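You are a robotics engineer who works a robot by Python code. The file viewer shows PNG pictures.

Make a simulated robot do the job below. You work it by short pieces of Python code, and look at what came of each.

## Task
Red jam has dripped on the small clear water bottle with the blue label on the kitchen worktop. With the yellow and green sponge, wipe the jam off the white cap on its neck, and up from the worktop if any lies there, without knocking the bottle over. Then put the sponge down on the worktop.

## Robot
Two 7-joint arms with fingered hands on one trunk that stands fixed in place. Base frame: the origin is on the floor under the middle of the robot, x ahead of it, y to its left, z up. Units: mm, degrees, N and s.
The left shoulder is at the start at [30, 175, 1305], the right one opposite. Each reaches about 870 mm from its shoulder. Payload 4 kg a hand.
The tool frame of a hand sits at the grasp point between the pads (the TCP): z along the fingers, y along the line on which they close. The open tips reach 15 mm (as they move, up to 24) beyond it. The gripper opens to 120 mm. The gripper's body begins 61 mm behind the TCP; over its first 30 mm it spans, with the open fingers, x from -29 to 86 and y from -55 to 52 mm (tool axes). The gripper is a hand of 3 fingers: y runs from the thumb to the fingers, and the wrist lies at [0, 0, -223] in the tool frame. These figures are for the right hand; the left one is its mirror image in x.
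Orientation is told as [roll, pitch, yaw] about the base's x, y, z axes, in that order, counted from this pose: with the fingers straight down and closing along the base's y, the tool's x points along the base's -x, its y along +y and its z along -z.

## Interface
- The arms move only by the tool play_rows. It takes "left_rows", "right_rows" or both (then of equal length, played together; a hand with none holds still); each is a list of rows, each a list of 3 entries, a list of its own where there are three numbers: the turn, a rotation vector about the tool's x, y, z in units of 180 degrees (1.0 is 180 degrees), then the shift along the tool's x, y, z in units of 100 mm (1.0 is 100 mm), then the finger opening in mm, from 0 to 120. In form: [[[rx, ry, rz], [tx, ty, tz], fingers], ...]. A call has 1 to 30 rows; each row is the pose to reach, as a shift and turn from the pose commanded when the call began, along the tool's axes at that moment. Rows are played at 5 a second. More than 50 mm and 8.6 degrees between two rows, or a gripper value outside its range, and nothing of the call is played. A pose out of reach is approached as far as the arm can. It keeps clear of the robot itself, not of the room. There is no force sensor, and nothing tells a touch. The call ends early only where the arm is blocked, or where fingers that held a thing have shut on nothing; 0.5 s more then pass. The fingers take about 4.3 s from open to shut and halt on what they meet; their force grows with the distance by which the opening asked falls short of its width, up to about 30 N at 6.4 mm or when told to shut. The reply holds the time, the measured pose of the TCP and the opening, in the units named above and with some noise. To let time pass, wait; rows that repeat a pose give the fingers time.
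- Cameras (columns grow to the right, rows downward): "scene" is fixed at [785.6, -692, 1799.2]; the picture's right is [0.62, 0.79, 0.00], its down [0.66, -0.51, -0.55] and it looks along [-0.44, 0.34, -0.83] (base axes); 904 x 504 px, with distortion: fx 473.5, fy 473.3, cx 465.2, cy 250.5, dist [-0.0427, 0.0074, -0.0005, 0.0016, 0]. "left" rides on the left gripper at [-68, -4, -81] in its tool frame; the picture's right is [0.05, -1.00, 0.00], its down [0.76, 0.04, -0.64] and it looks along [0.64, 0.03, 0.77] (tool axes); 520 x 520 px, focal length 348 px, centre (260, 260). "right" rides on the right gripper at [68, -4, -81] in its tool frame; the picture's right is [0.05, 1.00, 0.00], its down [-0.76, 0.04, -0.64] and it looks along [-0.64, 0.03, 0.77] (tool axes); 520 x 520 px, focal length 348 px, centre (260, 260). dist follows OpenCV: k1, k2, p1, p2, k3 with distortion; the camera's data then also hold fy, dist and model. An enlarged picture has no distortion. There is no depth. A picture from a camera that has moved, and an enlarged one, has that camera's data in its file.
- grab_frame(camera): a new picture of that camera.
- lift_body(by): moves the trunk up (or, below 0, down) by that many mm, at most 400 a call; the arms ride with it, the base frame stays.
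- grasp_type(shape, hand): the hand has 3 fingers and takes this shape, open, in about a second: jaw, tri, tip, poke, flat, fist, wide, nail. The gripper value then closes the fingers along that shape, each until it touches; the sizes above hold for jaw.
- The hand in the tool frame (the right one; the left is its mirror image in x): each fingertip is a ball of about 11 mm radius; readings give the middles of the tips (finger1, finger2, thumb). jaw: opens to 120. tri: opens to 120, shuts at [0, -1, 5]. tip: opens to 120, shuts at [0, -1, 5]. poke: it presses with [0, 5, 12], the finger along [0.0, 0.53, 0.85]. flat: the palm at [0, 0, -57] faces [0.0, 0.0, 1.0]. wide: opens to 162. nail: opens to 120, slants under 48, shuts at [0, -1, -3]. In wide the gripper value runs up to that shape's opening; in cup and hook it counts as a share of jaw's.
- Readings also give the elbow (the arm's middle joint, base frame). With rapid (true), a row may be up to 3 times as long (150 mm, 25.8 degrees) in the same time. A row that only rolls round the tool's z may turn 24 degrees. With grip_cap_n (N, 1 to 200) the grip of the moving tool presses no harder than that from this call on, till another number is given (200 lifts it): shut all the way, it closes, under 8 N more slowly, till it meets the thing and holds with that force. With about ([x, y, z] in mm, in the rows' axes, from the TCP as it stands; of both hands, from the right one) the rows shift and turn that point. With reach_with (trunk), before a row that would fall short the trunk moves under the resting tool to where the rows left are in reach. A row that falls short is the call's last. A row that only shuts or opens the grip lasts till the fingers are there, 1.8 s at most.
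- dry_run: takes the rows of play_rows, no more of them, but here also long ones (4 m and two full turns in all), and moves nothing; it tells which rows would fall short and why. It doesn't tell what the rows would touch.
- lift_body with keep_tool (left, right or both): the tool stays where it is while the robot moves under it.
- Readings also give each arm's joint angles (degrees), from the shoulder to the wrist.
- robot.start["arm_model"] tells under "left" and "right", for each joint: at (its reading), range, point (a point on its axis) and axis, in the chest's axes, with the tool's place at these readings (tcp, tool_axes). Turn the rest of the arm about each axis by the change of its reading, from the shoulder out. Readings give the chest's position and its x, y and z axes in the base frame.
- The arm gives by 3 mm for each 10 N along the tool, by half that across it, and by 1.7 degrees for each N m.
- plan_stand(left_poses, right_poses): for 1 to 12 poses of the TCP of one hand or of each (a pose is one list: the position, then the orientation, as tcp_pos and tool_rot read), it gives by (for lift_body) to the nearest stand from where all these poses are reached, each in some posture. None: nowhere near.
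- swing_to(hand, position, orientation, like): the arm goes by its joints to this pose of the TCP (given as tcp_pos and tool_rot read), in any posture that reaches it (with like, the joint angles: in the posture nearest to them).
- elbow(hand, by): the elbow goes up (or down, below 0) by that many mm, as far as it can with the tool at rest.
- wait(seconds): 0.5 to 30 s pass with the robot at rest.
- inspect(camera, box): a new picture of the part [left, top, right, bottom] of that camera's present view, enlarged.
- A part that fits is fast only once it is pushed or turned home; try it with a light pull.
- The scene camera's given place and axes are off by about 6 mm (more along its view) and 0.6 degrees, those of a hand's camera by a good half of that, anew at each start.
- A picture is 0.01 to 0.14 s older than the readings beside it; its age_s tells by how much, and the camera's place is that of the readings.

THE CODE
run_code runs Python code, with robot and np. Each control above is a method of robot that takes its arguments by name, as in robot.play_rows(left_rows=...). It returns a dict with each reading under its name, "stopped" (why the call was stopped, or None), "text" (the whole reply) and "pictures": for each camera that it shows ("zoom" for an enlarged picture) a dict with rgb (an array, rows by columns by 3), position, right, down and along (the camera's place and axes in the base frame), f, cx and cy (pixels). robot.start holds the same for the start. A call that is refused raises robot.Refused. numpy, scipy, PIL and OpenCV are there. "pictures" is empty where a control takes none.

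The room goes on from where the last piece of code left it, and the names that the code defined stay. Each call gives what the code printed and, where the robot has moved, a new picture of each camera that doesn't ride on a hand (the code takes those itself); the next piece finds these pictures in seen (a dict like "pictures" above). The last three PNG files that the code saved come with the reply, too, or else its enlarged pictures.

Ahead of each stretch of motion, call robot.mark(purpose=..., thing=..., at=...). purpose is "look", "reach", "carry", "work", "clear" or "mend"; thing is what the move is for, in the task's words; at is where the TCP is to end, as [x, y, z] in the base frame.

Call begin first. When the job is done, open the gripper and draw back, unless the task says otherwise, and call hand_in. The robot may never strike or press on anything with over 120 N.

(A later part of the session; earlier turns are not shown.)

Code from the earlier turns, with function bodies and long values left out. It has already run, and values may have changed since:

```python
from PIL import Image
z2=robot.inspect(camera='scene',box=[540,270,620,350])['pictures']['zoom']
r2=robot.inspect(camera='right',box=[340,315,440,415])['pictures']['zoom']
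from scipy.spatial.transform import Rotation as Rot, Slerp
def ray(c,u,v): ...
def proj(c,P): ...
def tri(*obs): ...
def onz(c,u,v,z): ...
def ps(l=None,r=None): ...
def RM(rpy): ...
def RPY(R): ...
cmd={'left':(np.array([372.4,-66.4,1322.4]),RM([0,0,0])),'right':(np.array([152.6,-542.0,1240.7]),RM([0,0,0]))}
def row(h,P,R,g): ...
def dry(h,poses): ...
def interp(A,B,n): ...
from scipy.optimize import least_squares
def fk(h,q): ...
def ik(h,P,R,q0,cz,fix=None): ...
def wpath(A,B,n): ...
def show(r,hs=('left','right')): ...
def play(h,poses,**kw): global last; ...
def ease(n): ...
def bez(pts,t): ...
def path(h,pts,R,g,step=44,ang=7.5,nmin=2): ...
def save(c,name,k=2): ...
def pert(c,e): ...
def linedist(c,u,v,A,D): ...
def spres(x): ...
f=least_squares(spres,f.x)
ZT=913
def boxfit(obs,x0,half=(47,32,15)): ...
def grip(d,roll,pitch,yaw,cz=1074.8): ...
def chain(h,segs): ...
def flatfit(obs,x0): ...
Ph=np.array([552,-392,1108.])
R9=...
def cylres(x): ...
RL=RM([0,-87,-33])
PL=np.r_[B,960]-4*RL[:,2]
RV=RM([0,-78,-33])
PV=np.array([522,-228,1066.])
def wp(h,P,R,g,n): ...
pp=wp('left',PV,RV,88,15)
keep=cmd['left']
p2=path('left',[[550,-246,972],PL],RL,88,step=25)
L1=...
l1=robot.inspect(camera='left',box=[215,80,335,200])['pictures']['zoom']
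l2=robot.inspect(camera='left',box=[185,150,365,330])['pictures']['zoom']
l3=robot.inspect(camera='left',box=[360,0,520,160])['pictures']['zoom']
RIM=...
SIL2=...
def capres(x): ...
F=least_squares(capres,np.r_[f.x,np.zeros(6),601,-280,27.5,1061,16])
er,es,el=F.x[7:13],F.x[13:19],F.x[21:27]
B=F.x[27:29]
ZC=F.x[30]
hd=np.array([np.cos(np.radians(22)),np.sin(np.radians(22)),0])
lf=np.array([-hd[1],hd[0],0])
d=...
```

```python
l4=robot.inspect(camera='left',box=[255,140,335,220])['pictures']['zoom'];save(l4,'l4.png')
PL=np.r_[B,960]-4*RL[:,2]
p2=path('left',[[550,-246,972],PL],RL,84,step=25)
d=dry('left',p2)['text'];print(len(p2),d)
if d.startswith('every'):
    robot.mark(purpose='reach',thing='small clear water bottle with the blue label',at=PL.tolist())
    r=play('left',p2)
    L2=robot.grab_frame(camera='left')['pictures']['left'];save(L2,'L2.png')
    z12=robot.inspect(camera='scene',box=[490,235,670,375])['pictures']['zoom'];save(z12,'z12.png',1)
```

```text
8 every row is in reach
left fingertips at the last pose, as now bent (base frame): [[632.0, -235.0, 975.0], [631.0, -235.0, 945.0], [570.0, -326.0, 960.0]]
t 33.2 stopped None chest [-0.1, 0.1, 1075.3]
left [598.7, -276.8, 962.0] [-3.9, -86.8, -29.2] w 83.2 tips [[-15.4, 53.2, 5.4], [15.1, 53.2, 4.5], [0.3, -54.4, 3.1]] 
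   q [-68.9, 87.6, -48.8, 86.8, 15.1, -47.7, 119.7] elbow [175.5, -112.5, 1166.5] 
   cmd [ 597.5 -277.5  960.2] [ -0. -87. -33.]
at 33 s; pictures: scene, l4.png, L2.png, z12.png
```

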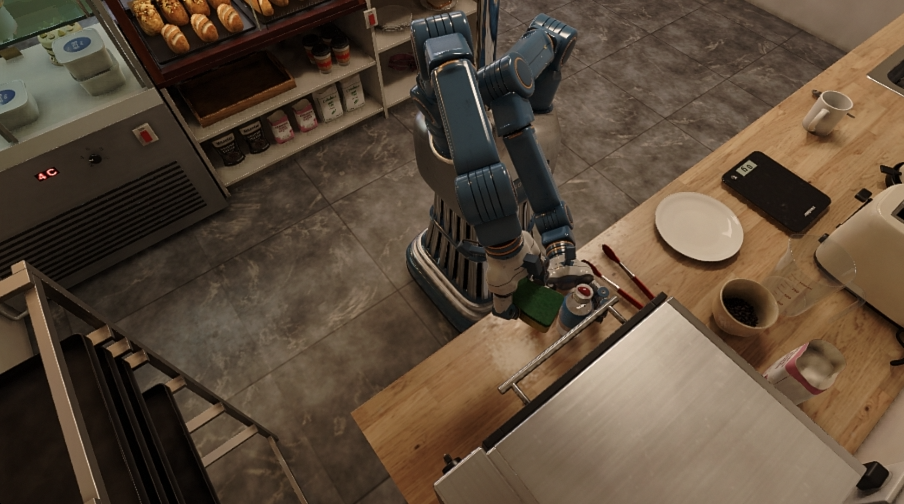

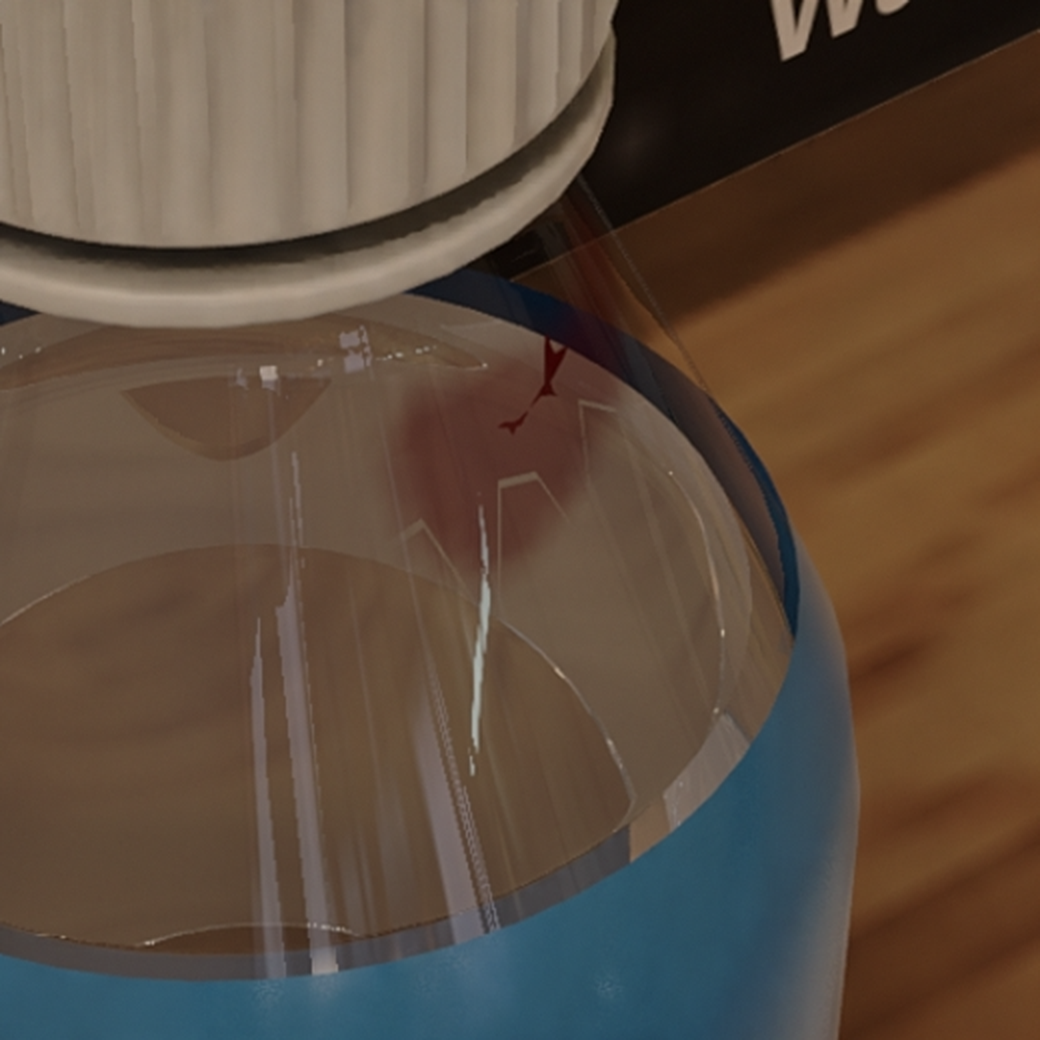

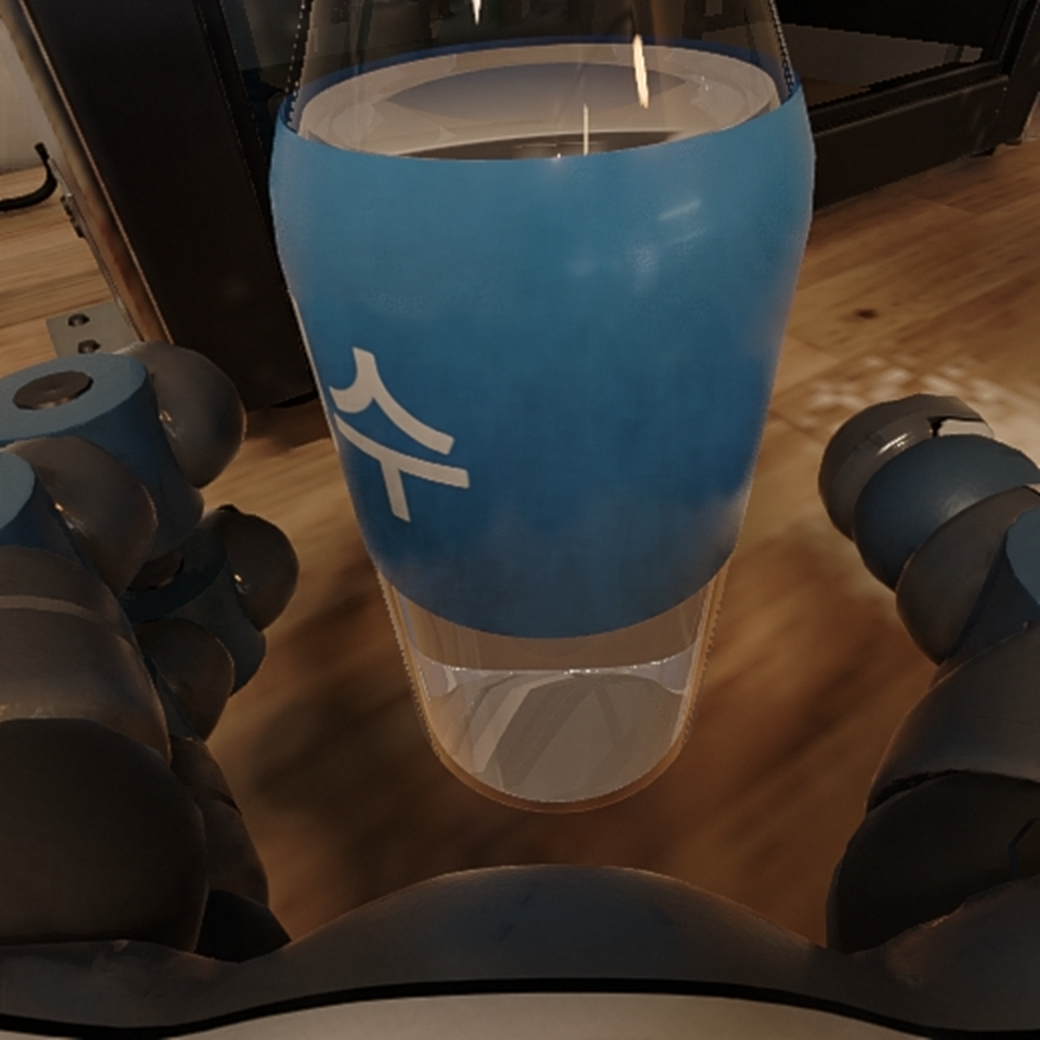

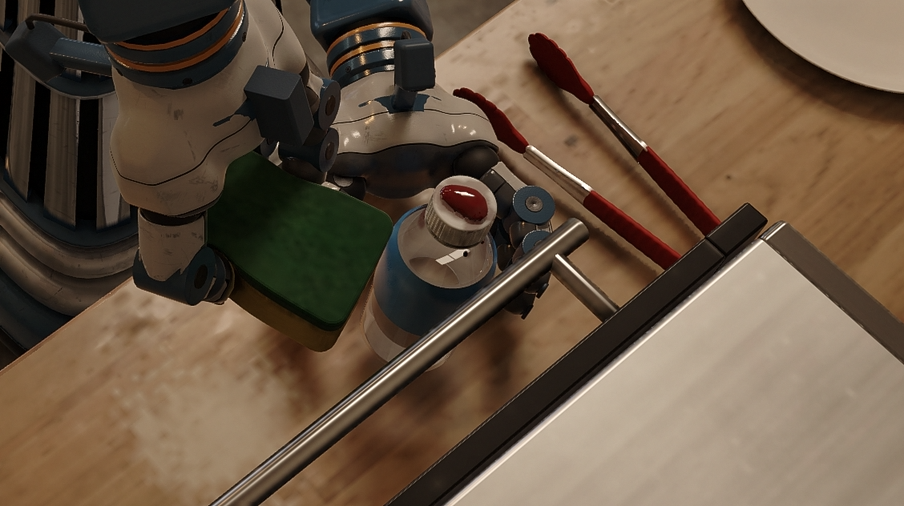

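```python
c=pert(L2,el)
SIL=[(c,143,135),(c,182,272),(c,404,112),(c,368.5,268)]
cy=least_squares(lambda x:cylres([x[0],x[1],27.8]),B);print(cy.x,cy.fun)
Pm=cmd['left'][0]+[0.8,0.5,1.6]
off=RL.T@(np.r_[cy.x,961]-Pm);print('bottle in tool',off)
if abs(off[1])<3 and abs(off[2]-4)<4:
    robot.mark(purpose='reach',thing='small clear water bottle with the blue label',at=PL.tolist())
    r=play('left',[(PL,RL,49)],grip_cap_n=22)
    L3=robot.grab_frame(camera='left')['pictures']['left'];save(L3,'L3.png')
    z13=robot.inspect(camera='scene',box=[490,235,670,375])['pictures']['zoom'];save(z13,'z13.png',1)
    print(r['right_grip_width'])
```

```text
[ 601.9 -279. ] [-0.1  0.1  0.  -0. ]
bottle in tool [0.6 0.3 4.2]
t 34.9 stopped None chest [-0.1, 0.0, 1075.3]
left [598.0, -276.6, 960.3] [-3.5, -86.7, -29.5] w 51.6 tips [[-15.0, 36.2, 4.6], [14.5, 35.9, 3.6], [-0.3, -35.9, 1.6]] 
   q [-68.9, 87.7, -48.8, 86.7, 15.1, -47.6, 119.6] elbow [175.9, -112.7, 1171.1] 
   cmd [ 597.5 -277.5  960.2] [  0. -87. -33.]
44.0
at 35 s; pictures: scene, L3.png, z13.png
```

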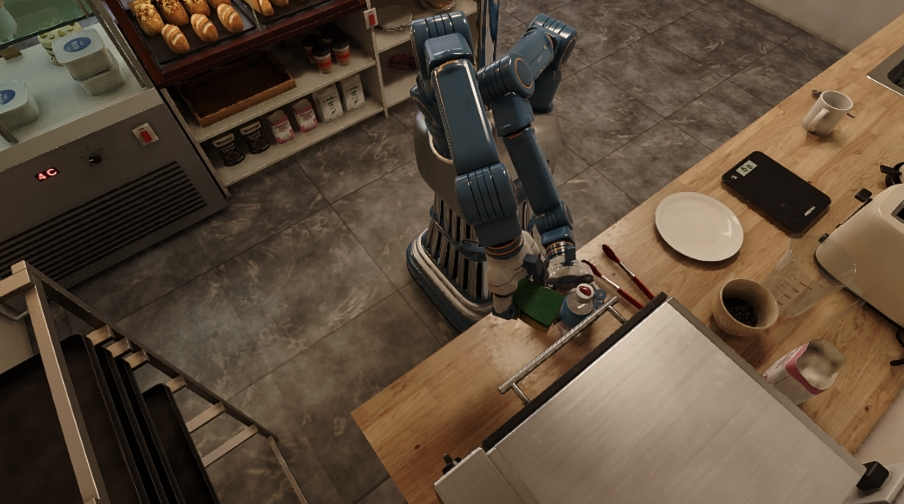

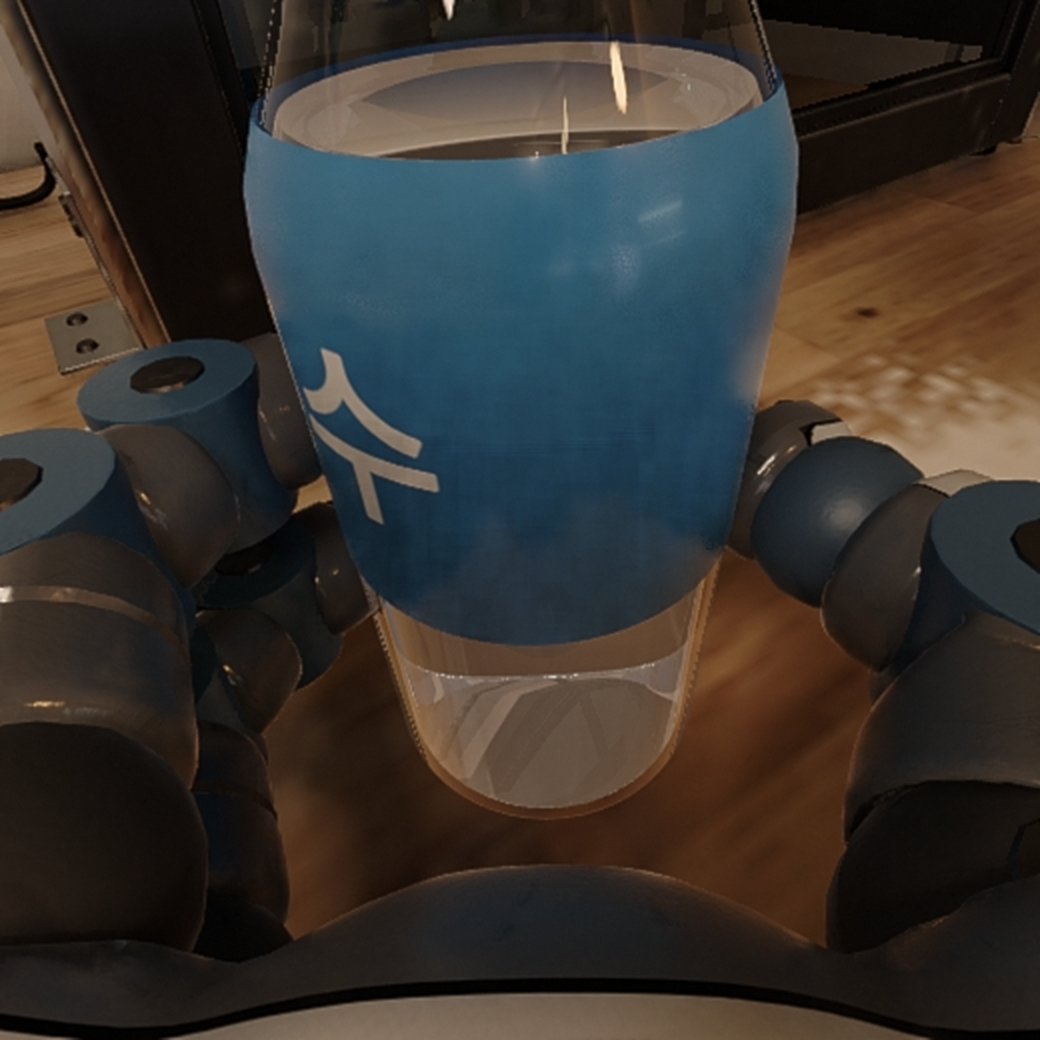

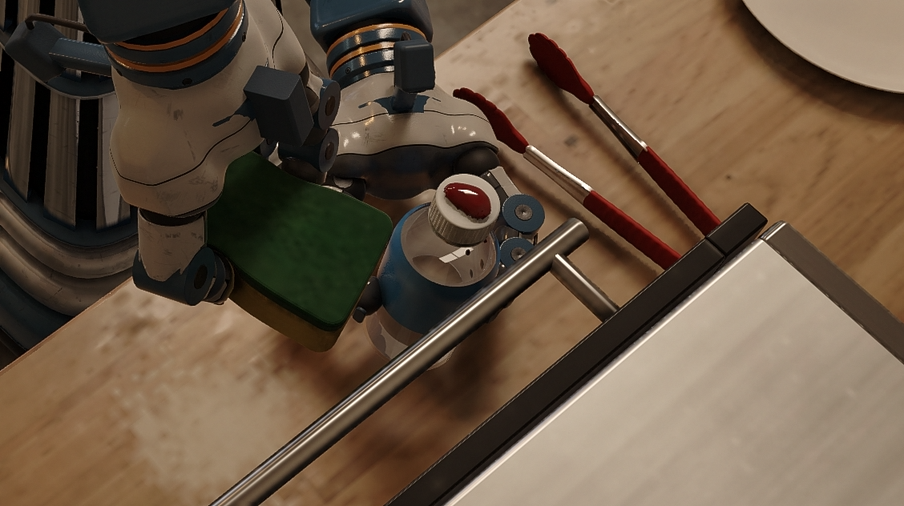

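```python
print('cap shift',onz(pert(z13,es),466,200,ZC)-onz(pert(z12,es),463,202,ZC))
CAP=np.array([601.2,-277.5,ZC])
H=32.;Rw=RM([0.5,-20,H]);hd=np.array([np.cos(np.radians(H)),np.sin(np.radians(H)),0]);lf=np.array([-hd[1],hd[0],0])
def W(al,ac,depth): return CAP-al*hd-ac*lf+[0,0,23-depth]
ap=path('right',[[575,-320,1112],W(-6,0,-24),W(-6,0,-8)],Rw,44,step=28)
st=[(W(*a),Rw,44) for a in [(-6,0,-3),(-6,0,1.5),(-5,0,4),(-1,0,4.5),(5,0,4.8),(12,0,5),(19,0,5.3),(26,0,5.8),(33,0,6.3),(40,0,6.5),(46,0,3),(52,0,-6),(64,0,-13),(78,0,-15),(88,0,-15)]]
d=dry('right',ap+st)['text'];print(len(ap),len(st),d)
if d.startswith('every'):
    robot.mark(purpose='work',thing='jam on the white cap',at=st[-1][0].tolist())
    r=play('right',ap+st);show(r,('left',))
    L4=robot.grab_frame(camera='left')['pictures']['left']
    R10=robot.grab_frame(camera='right')['pictures']['right']
    Image.fromarray(np.hstack([L4['rgb'],R10['rgb']])).resize((1560,780),Image.LANCZOS).save('LR.png')
    z14=robot.inspect(camera='scene',box=[490,235,670,375])['pictures']['zoom'];save(z14,'z14.png',1)
    z15=robot.inspect(camera='scene',box=[555,272,611,320])['pictures']['zoom'];save(z15,'z15.png',1)
```

```text
cap shift [0.1 2.  0. ]
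8 15 every row is in reach
right fingertips at the last pose, as now bent (base frame): [[497.0, -302.0, 1090.0], [521.0, -287.0, 1100.0], [546.0, -354.0, 1095.0]]
t 39.9 stopped None chest [-0.2, 0.0, 1075.2]
right [526.7, -323.4, 1099.4] [0.5, -20.0, 31.8] w 44.0 tips [[14.0, 33.8, 5.9], [-15.1, 33.7, 4.9], [-0.5, -34.7, 4.2]] 
   q [-1.3, 18.3, -18.9, 83.1, 2.5, 61.1, -141.4] elbow [165.0, -288.7, 1356.2] 
   cmd [ 526.6 -324.1 1099.2] [  0.5 -20.   32. ]
t 39.9 stopped None chest [-0.2, 0.0, 1075.2]
left [597.8, -276.4, 960.4] [-3.9, -86.8, -29.2] w 51.1 tips [[-14.9, 36.7, 5.9], [15.1, 37.6, 4.9], [0.7, -36.1, 2.9]] 
   q [-68.9, 87.7, -48.8, 86.7, 15.1, -47.6, 119.6] elbow [175.9, -112.7, 1171.1] 
   cmd [ 597.5 -277.5  960.2] [  0. -87. -33.]
at 40 s; pictures: scene, LR.png, z14.png, z15.png
```

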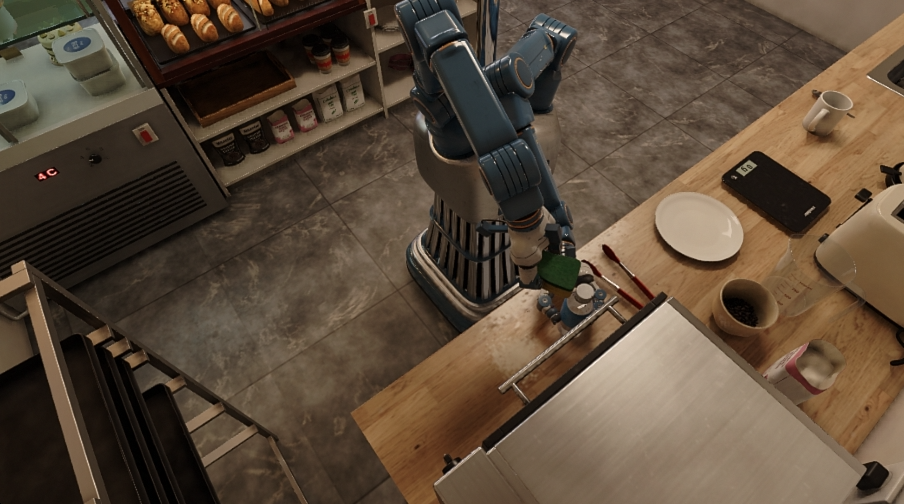

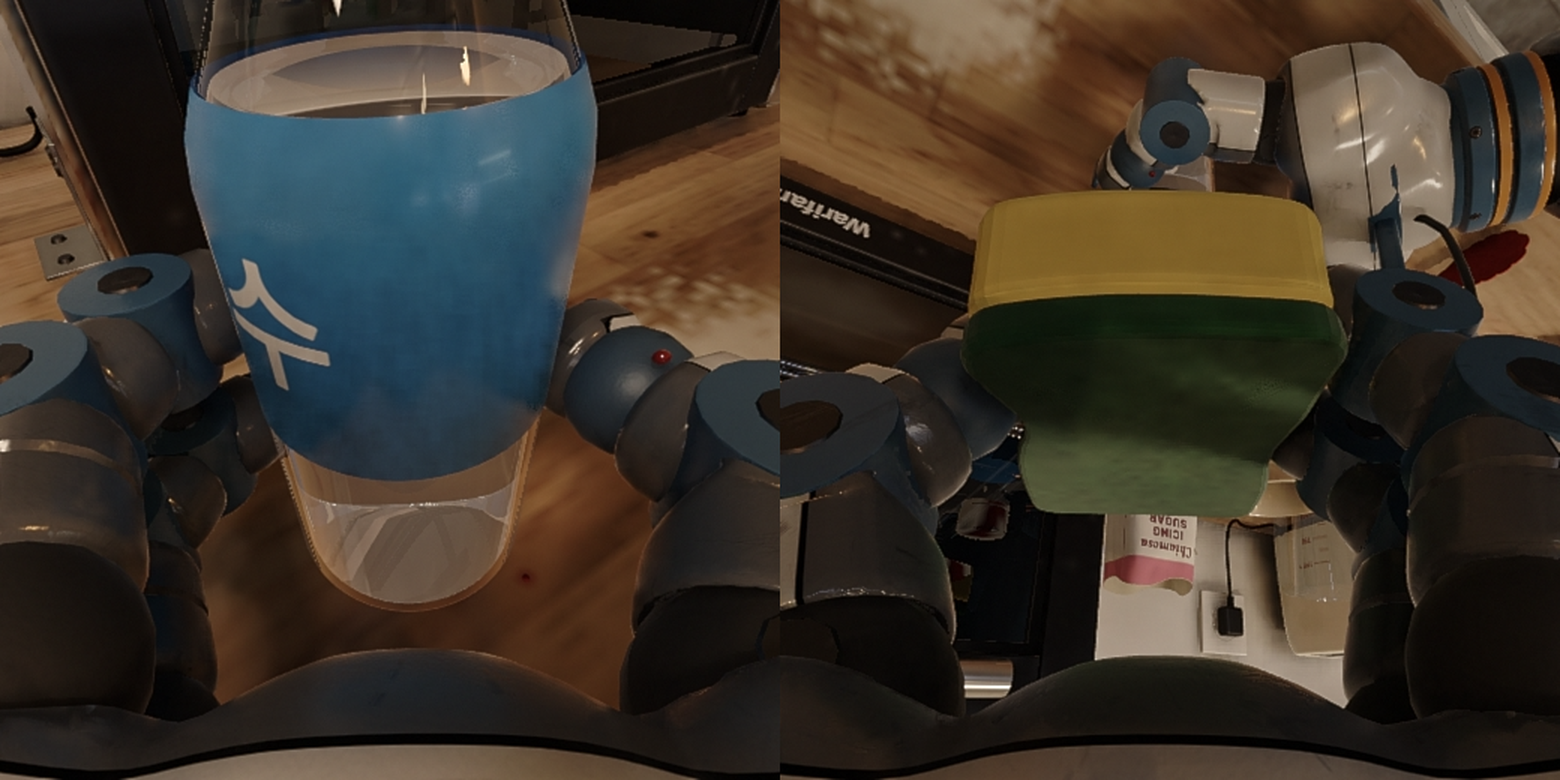

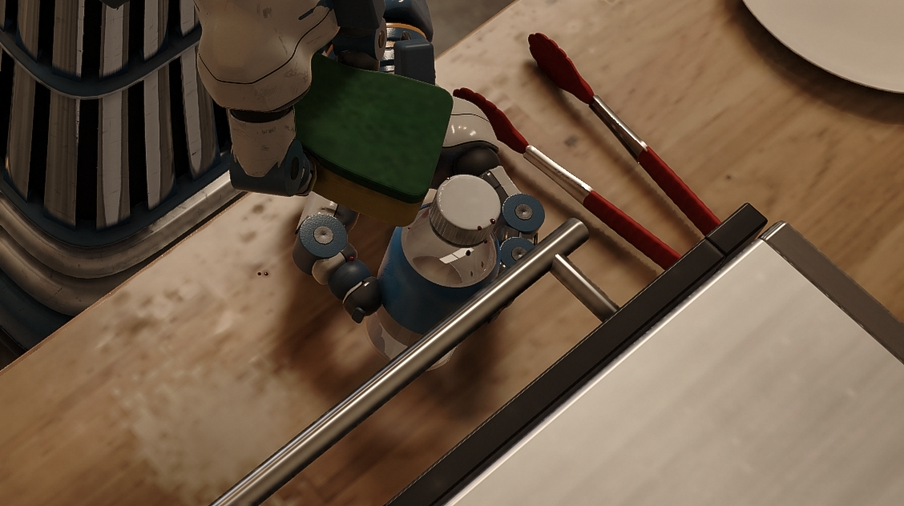

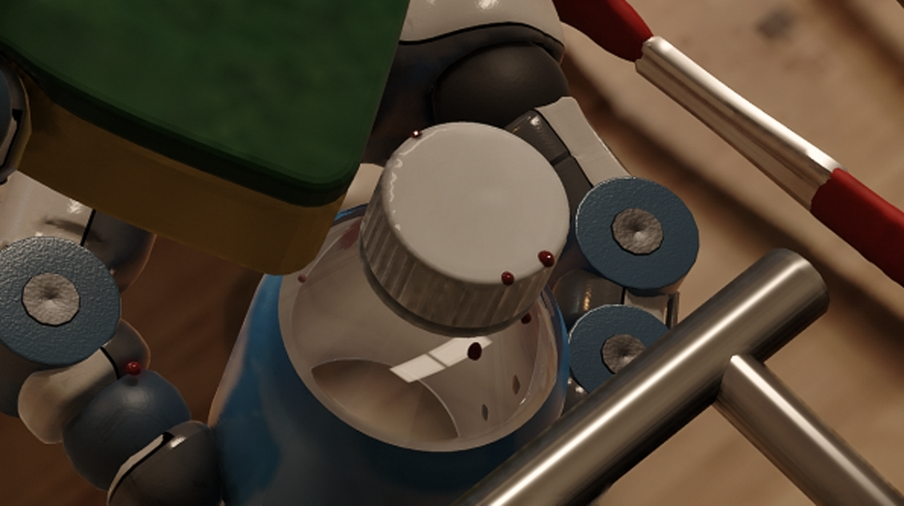

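```python
z16=robot.inspect(camera='scene',box=[490,280,570,360])['pictures']['zoom'];save(z16,'z16.png',2)
l5=robot.inspect(camera='left',box=[100,250,440,470])['pictures']['zoom']
im=(255*(l5['rgb']/255.)**.65).astype(np.uint8);Image.fromarray(im).resize((1040,1040),Image.LANCZOS).save('l5.png')
r5=robot.inspect(camera='right',box=[120,0,380,160])['pictures']['zoom'];save(r5,'r5.png')
print('drop L',onz(pert(L4,el),526/1.5,577/1.5,ZT+1.5))
print('drops S',onz(pert(z14,es),259,273,ZT+1.5),onz(pert(z14,es),266,273,ZT+1.5))
c=pert(z15,es);print('cap centre',onz(c,476,202,ZC))
for u,v in((417,133),(508,278),(546,259)): print(onz(c,u,v,ZC)-CAP,onz(c,u,v,ZC-2)-CAP)
```

```text
drop L [ 571.9 -289.5  914.5]
drops S [ 523.  -323.8  914.5] [ 525.5 -320.6  914.5]
cap centre [ 601.5 -277.5 1061.2]
[-15.2   1.7   0. ] [-15.7   2.9  -2. ]
[13.6 -6.3  0. ] [13.2 -5.1 -2. ]
[15.   1.3  0. ] [14.6  2.5 -2. ]
at 40 s; pictures: z16.png, l5.png, r5.png
```

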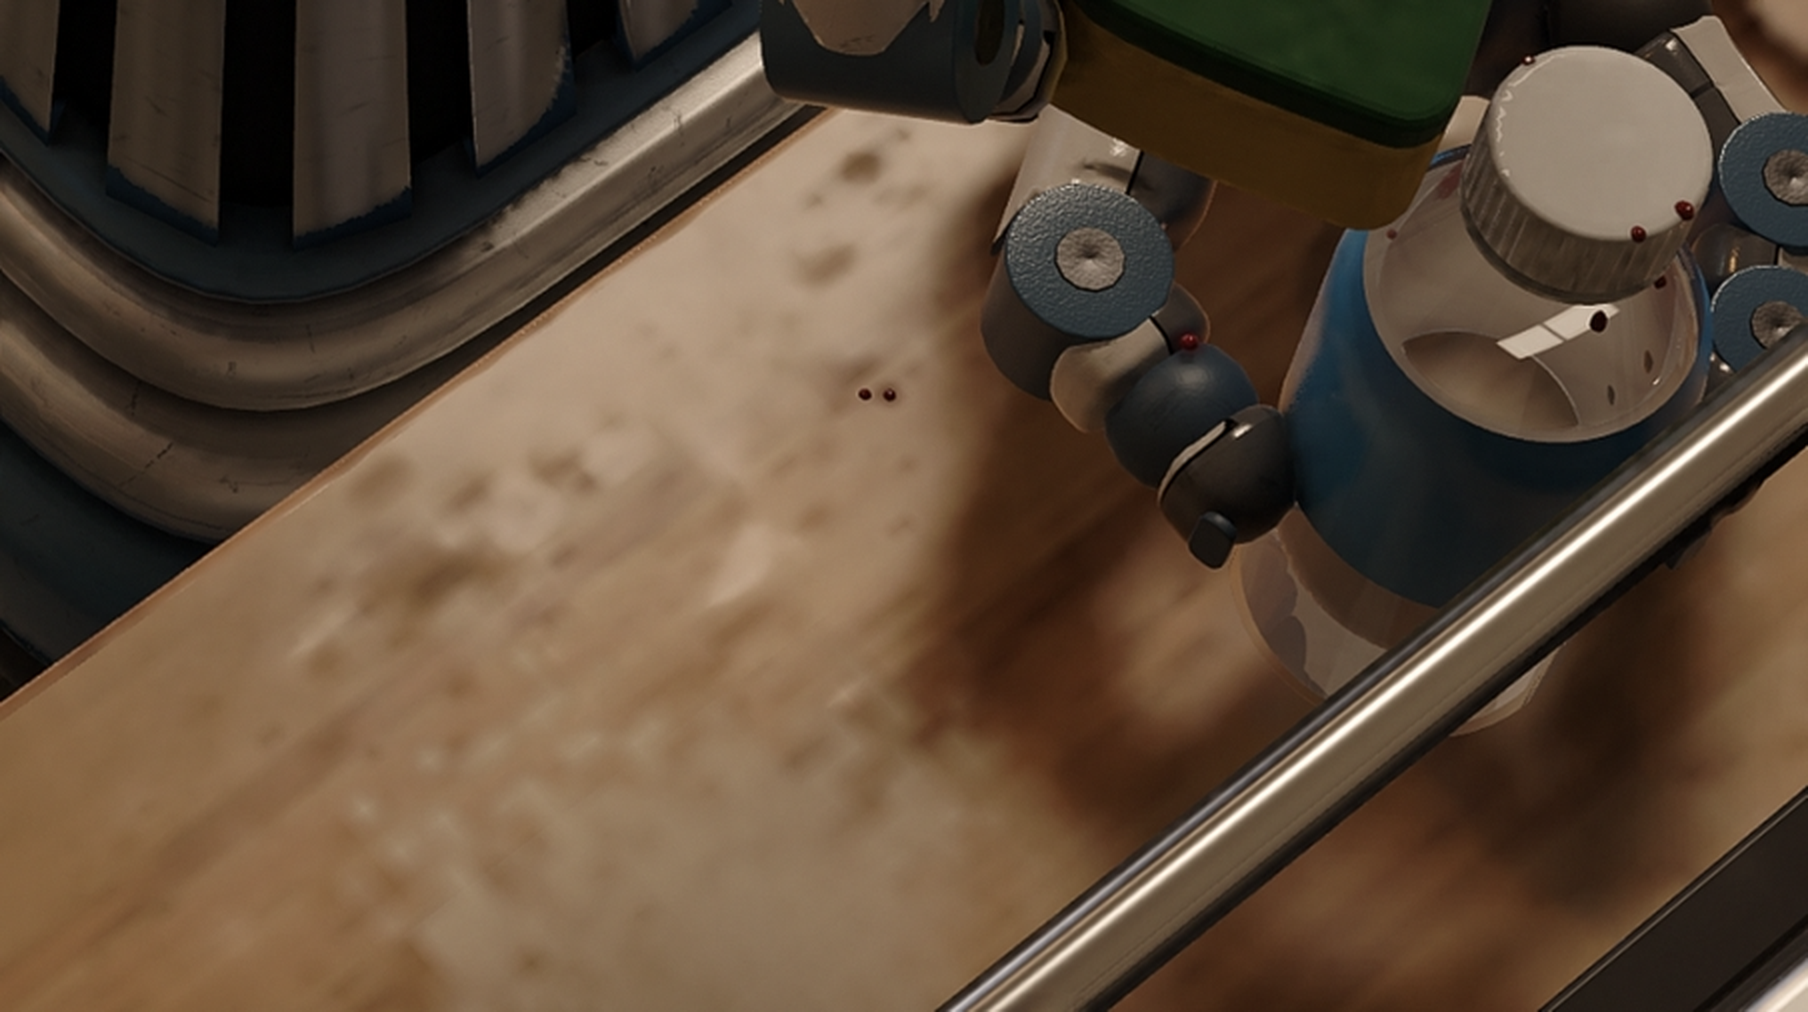

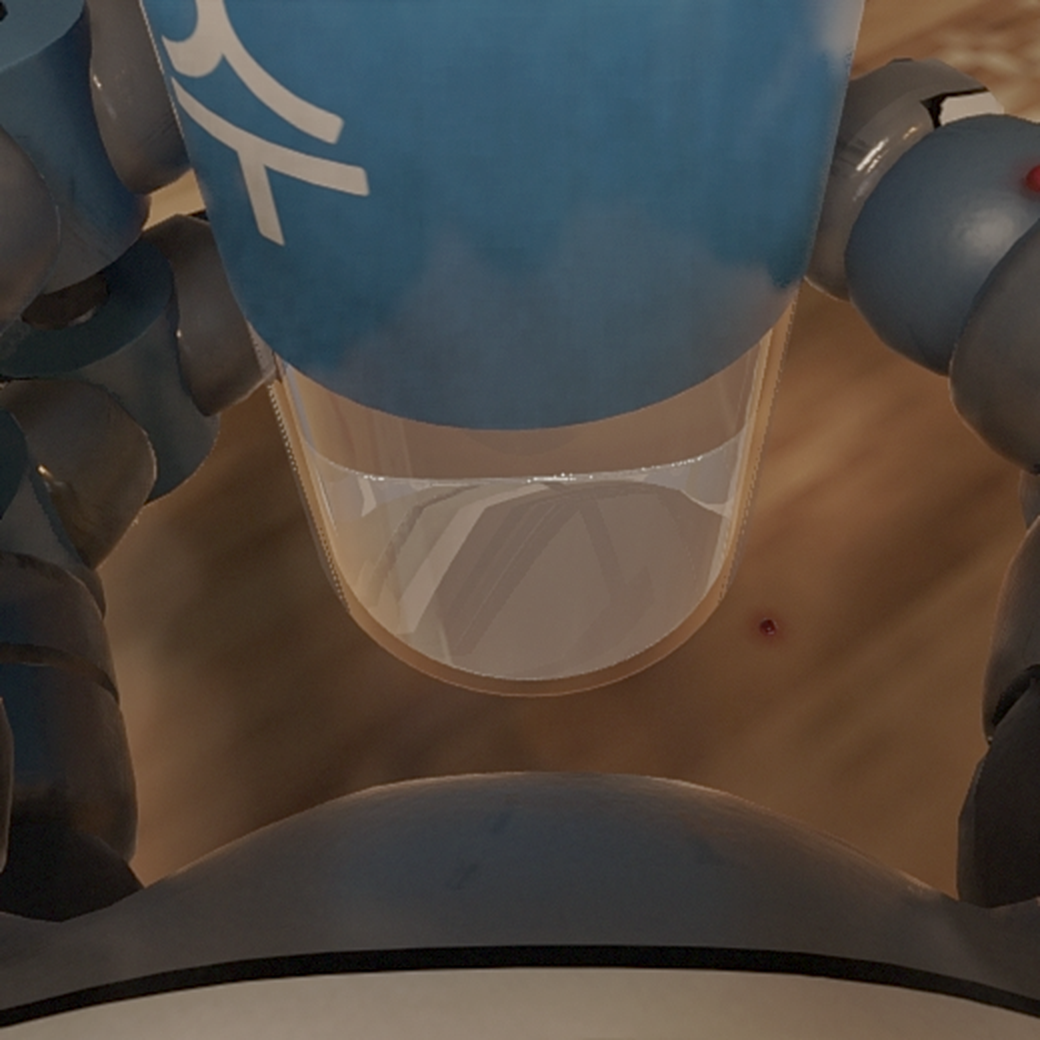

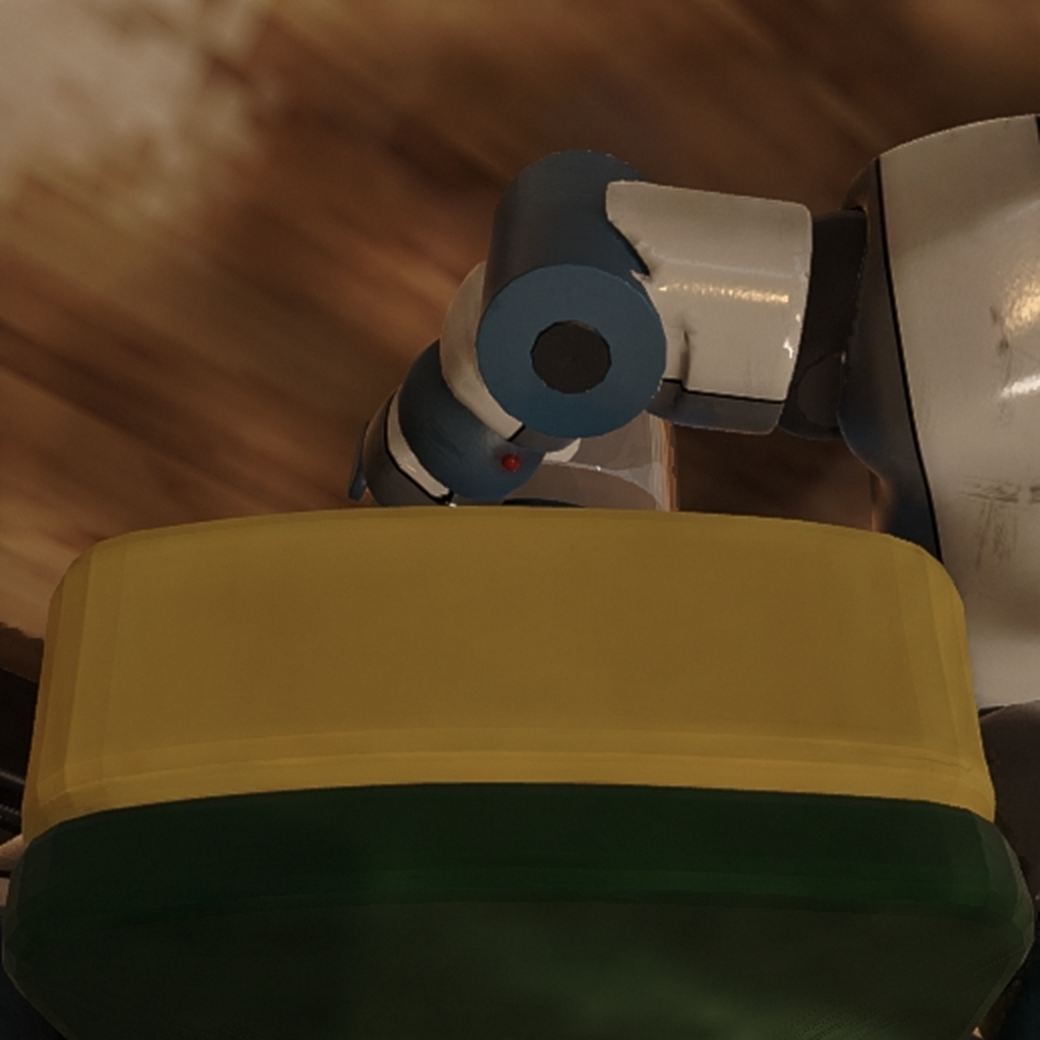

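```python
CAP=np.array([601.5,-277.5,ZC])
def SP(Q,al,ac,depth,tau,phi=0.,Hh=32.):
    u=np.array([np.cos(np.radians(phi)),np.sin(np.radians(phi)),0])
    Rt=Rot.from_rotvec(np.cross([0,0,1.],u)*np.radians(tau)).as_matrix()
    h_=np.array([np.cos(np.radians(Hh)),np.sin(np.radians(Hh)),0]);l_=np.array([-h_[1],h_[0],0])
    return (np.array(Q)-Rt@(al*h_+ac*l_-np.array([0,0,23.-depth])),Rt@RM([0.5,-20,Hh]),44)
Q1=CAP+[-15,2,-.5];Q2=CAP+[14.5,-1.5,-.5]
pp=[SP(Q1,68,8,-11,-5,-8),SP(Q1,60,8,-4,-11,-8),SP(Q1,53,8,3,-16,-8),SP(Q1,46,8,5.5,-17,-8),SP(Q1,39,8,5.5,-17,-8),SP(Q1,32,8,5.5,-17,-8),SP(Q1,25,8,5,-14,-8),SP(Q1,19,8,4.5,-7,-8),
    SP(CAP,26,0,3.5,0),SP(Q2,34,-8,4.5,7,-6),SP(Q2,31,-8,5,14,-6),SP(Q2,33,-8,5.5,17,-6),SP(Q2,38,-8,6,17,-6),SP(Q2,44,-8,6,17,-6),SP(Q2,50,-8,6,15,-6),SP(Q2,56,-8,4,9,-6),SP(Q2,62,-8,-4,3,-6),
    (W(64,0,-11),Rw,44),(W(82,0,-10),Rw,44),(W(96,0,2),Rw,44),(W(102,0,20),Rw,44),(W(104,0,38),Rw,44),(W(104,0,48),Rw,44)]
print(np.array([a[0] for a in pp]))
# clearance of the hand's body box to the oven handle
bb=np.array([[x,y,z] for x in(-29,) for y in np.linspace(-55,52,8) for z in np.linspace(-20,-130,23)])
def clr(P,R):
    X=bb@R.T+P;dy=np.maximum(X[:,1]+298,0);return np.sqrt((X[:,0]-662)**2+(X[:,2]-1147)**2+dy**2).min()-7
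print('handle clearance',min(clr(a[0],a[1]) for a in pp))
d=dry('right',pp)['text'];print(len(pp),d)
if d.startswith('every') and min(clr(a[0],a[1]) for a in pp)>5:
    robot.mark(purpose='work',thing='jam on the white cap',at=pp[-1][0].tolist())
    r=play('right',pp);show(r,('left',))
    L5=robot.grab_frame(camera='left')['pictures']['left']
    R11=robot.grab_frame(camera='right')['pictures']['right']
    Image.fromarray(np.hstack([L5['rgb'],R11['rgb']])).resize((1560,780),Image.LANCZOS).save('LR.png')
    z17=robot.inspect(camera='scene',box=[500,275,580,355])['pictures']['zoom'];save(z17,'z17.png',2)
    u,v=proj(R11,CAP-[0,0,8])[0]
    r6=robot.inspect(camera='right',box=[int(u-45),int(v-45),int(u+45),int(v+45)])['pictures']['zoom'];save(r6,'r6.png')
```

```text
[[ 530.3 -317.9 1090.4]
 [ 535.5 -313.5 1079.4]
 [ 541.7 -309.8 1070.1]
 [ 548.  -306.1 1068.6]
 [ 553.7 -302.4 1070.2]
 [ 559.4 -298.6 1071.7]
 [ 565.6 -295.  1074.7]
 [ 572.5 -292.  1077.9]
 [ 579.5 -291.3 1080.7]
 [ 585.4 -290.5 1082.9]
 [ 590.7 -289.2 1085.2]
 [ 590.2 -290.4 1086.4]
 [ 586.  -293.  1087.1]
 [ 581.1 -296.2 1088.5]
 [ 575.2 -299.3 1088.6]
 [ 567.8 -302.3 1087.1]
 [ 560.7 -305.2 1090.4]
 [ 547.2 -311.4 1095.2]
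 [ 532.  -321.  1094.2]
 [ 520.1 -328.4 1082.2]
 [ 515.  -331.6 1064.2]
 [ 513.3 -332.6 1046.2]
 [ 513.3 -332.6 1036.2]]
handle clearance 12.114924470631092
23 every row is in reach
right fingertips at the last pose, as now bent (base frame): [[484.0, -310.0, 1026.0], [508.0, -296.0, 1037.0], [533.0, -362.0, 1032.0]]
t 46.1 stopped None chest [-0.1, 0.1, 1075.1]
right [512.9, -333.4, 1035.7] [0.8, -20.1, 32.1] w 44.0 tips [[14.0, 33.8, 5.9], [-15.1, 33.7, 4.9], [-0.5, -34.7, 4.2]] 
   q [18.8, 18.4, 1.9, 92.4, -4.5, 51.0, -140.0] elbow [162.1, -321.2, 1344.0] 
   cmd [ 513.3 -332.6 1036.2] [  0.5 -20.   32. ]
t 46.1 stopped None chest [-0.1, 0.1, 1075.1]
left [597.9, -276.4, 960.4] [-3.3, -86.7, -29.7] w 51.1 tips [[-14.9, 36.7, 5.9], [15.1, 37.6, 4.9], [0.7, -36.1, 2.9]] 
   q [-68.9, 87.6, -48.8, 86.8, 15.1, -47.6, 119.6] elbow [178.0, -112.9, 1169.1] 
   cmd [ 597.5 -277.5  960.2] [  0. -87. -33.]
at 47 s; pictures: scene, LR.png, z17.png, r6.png
```

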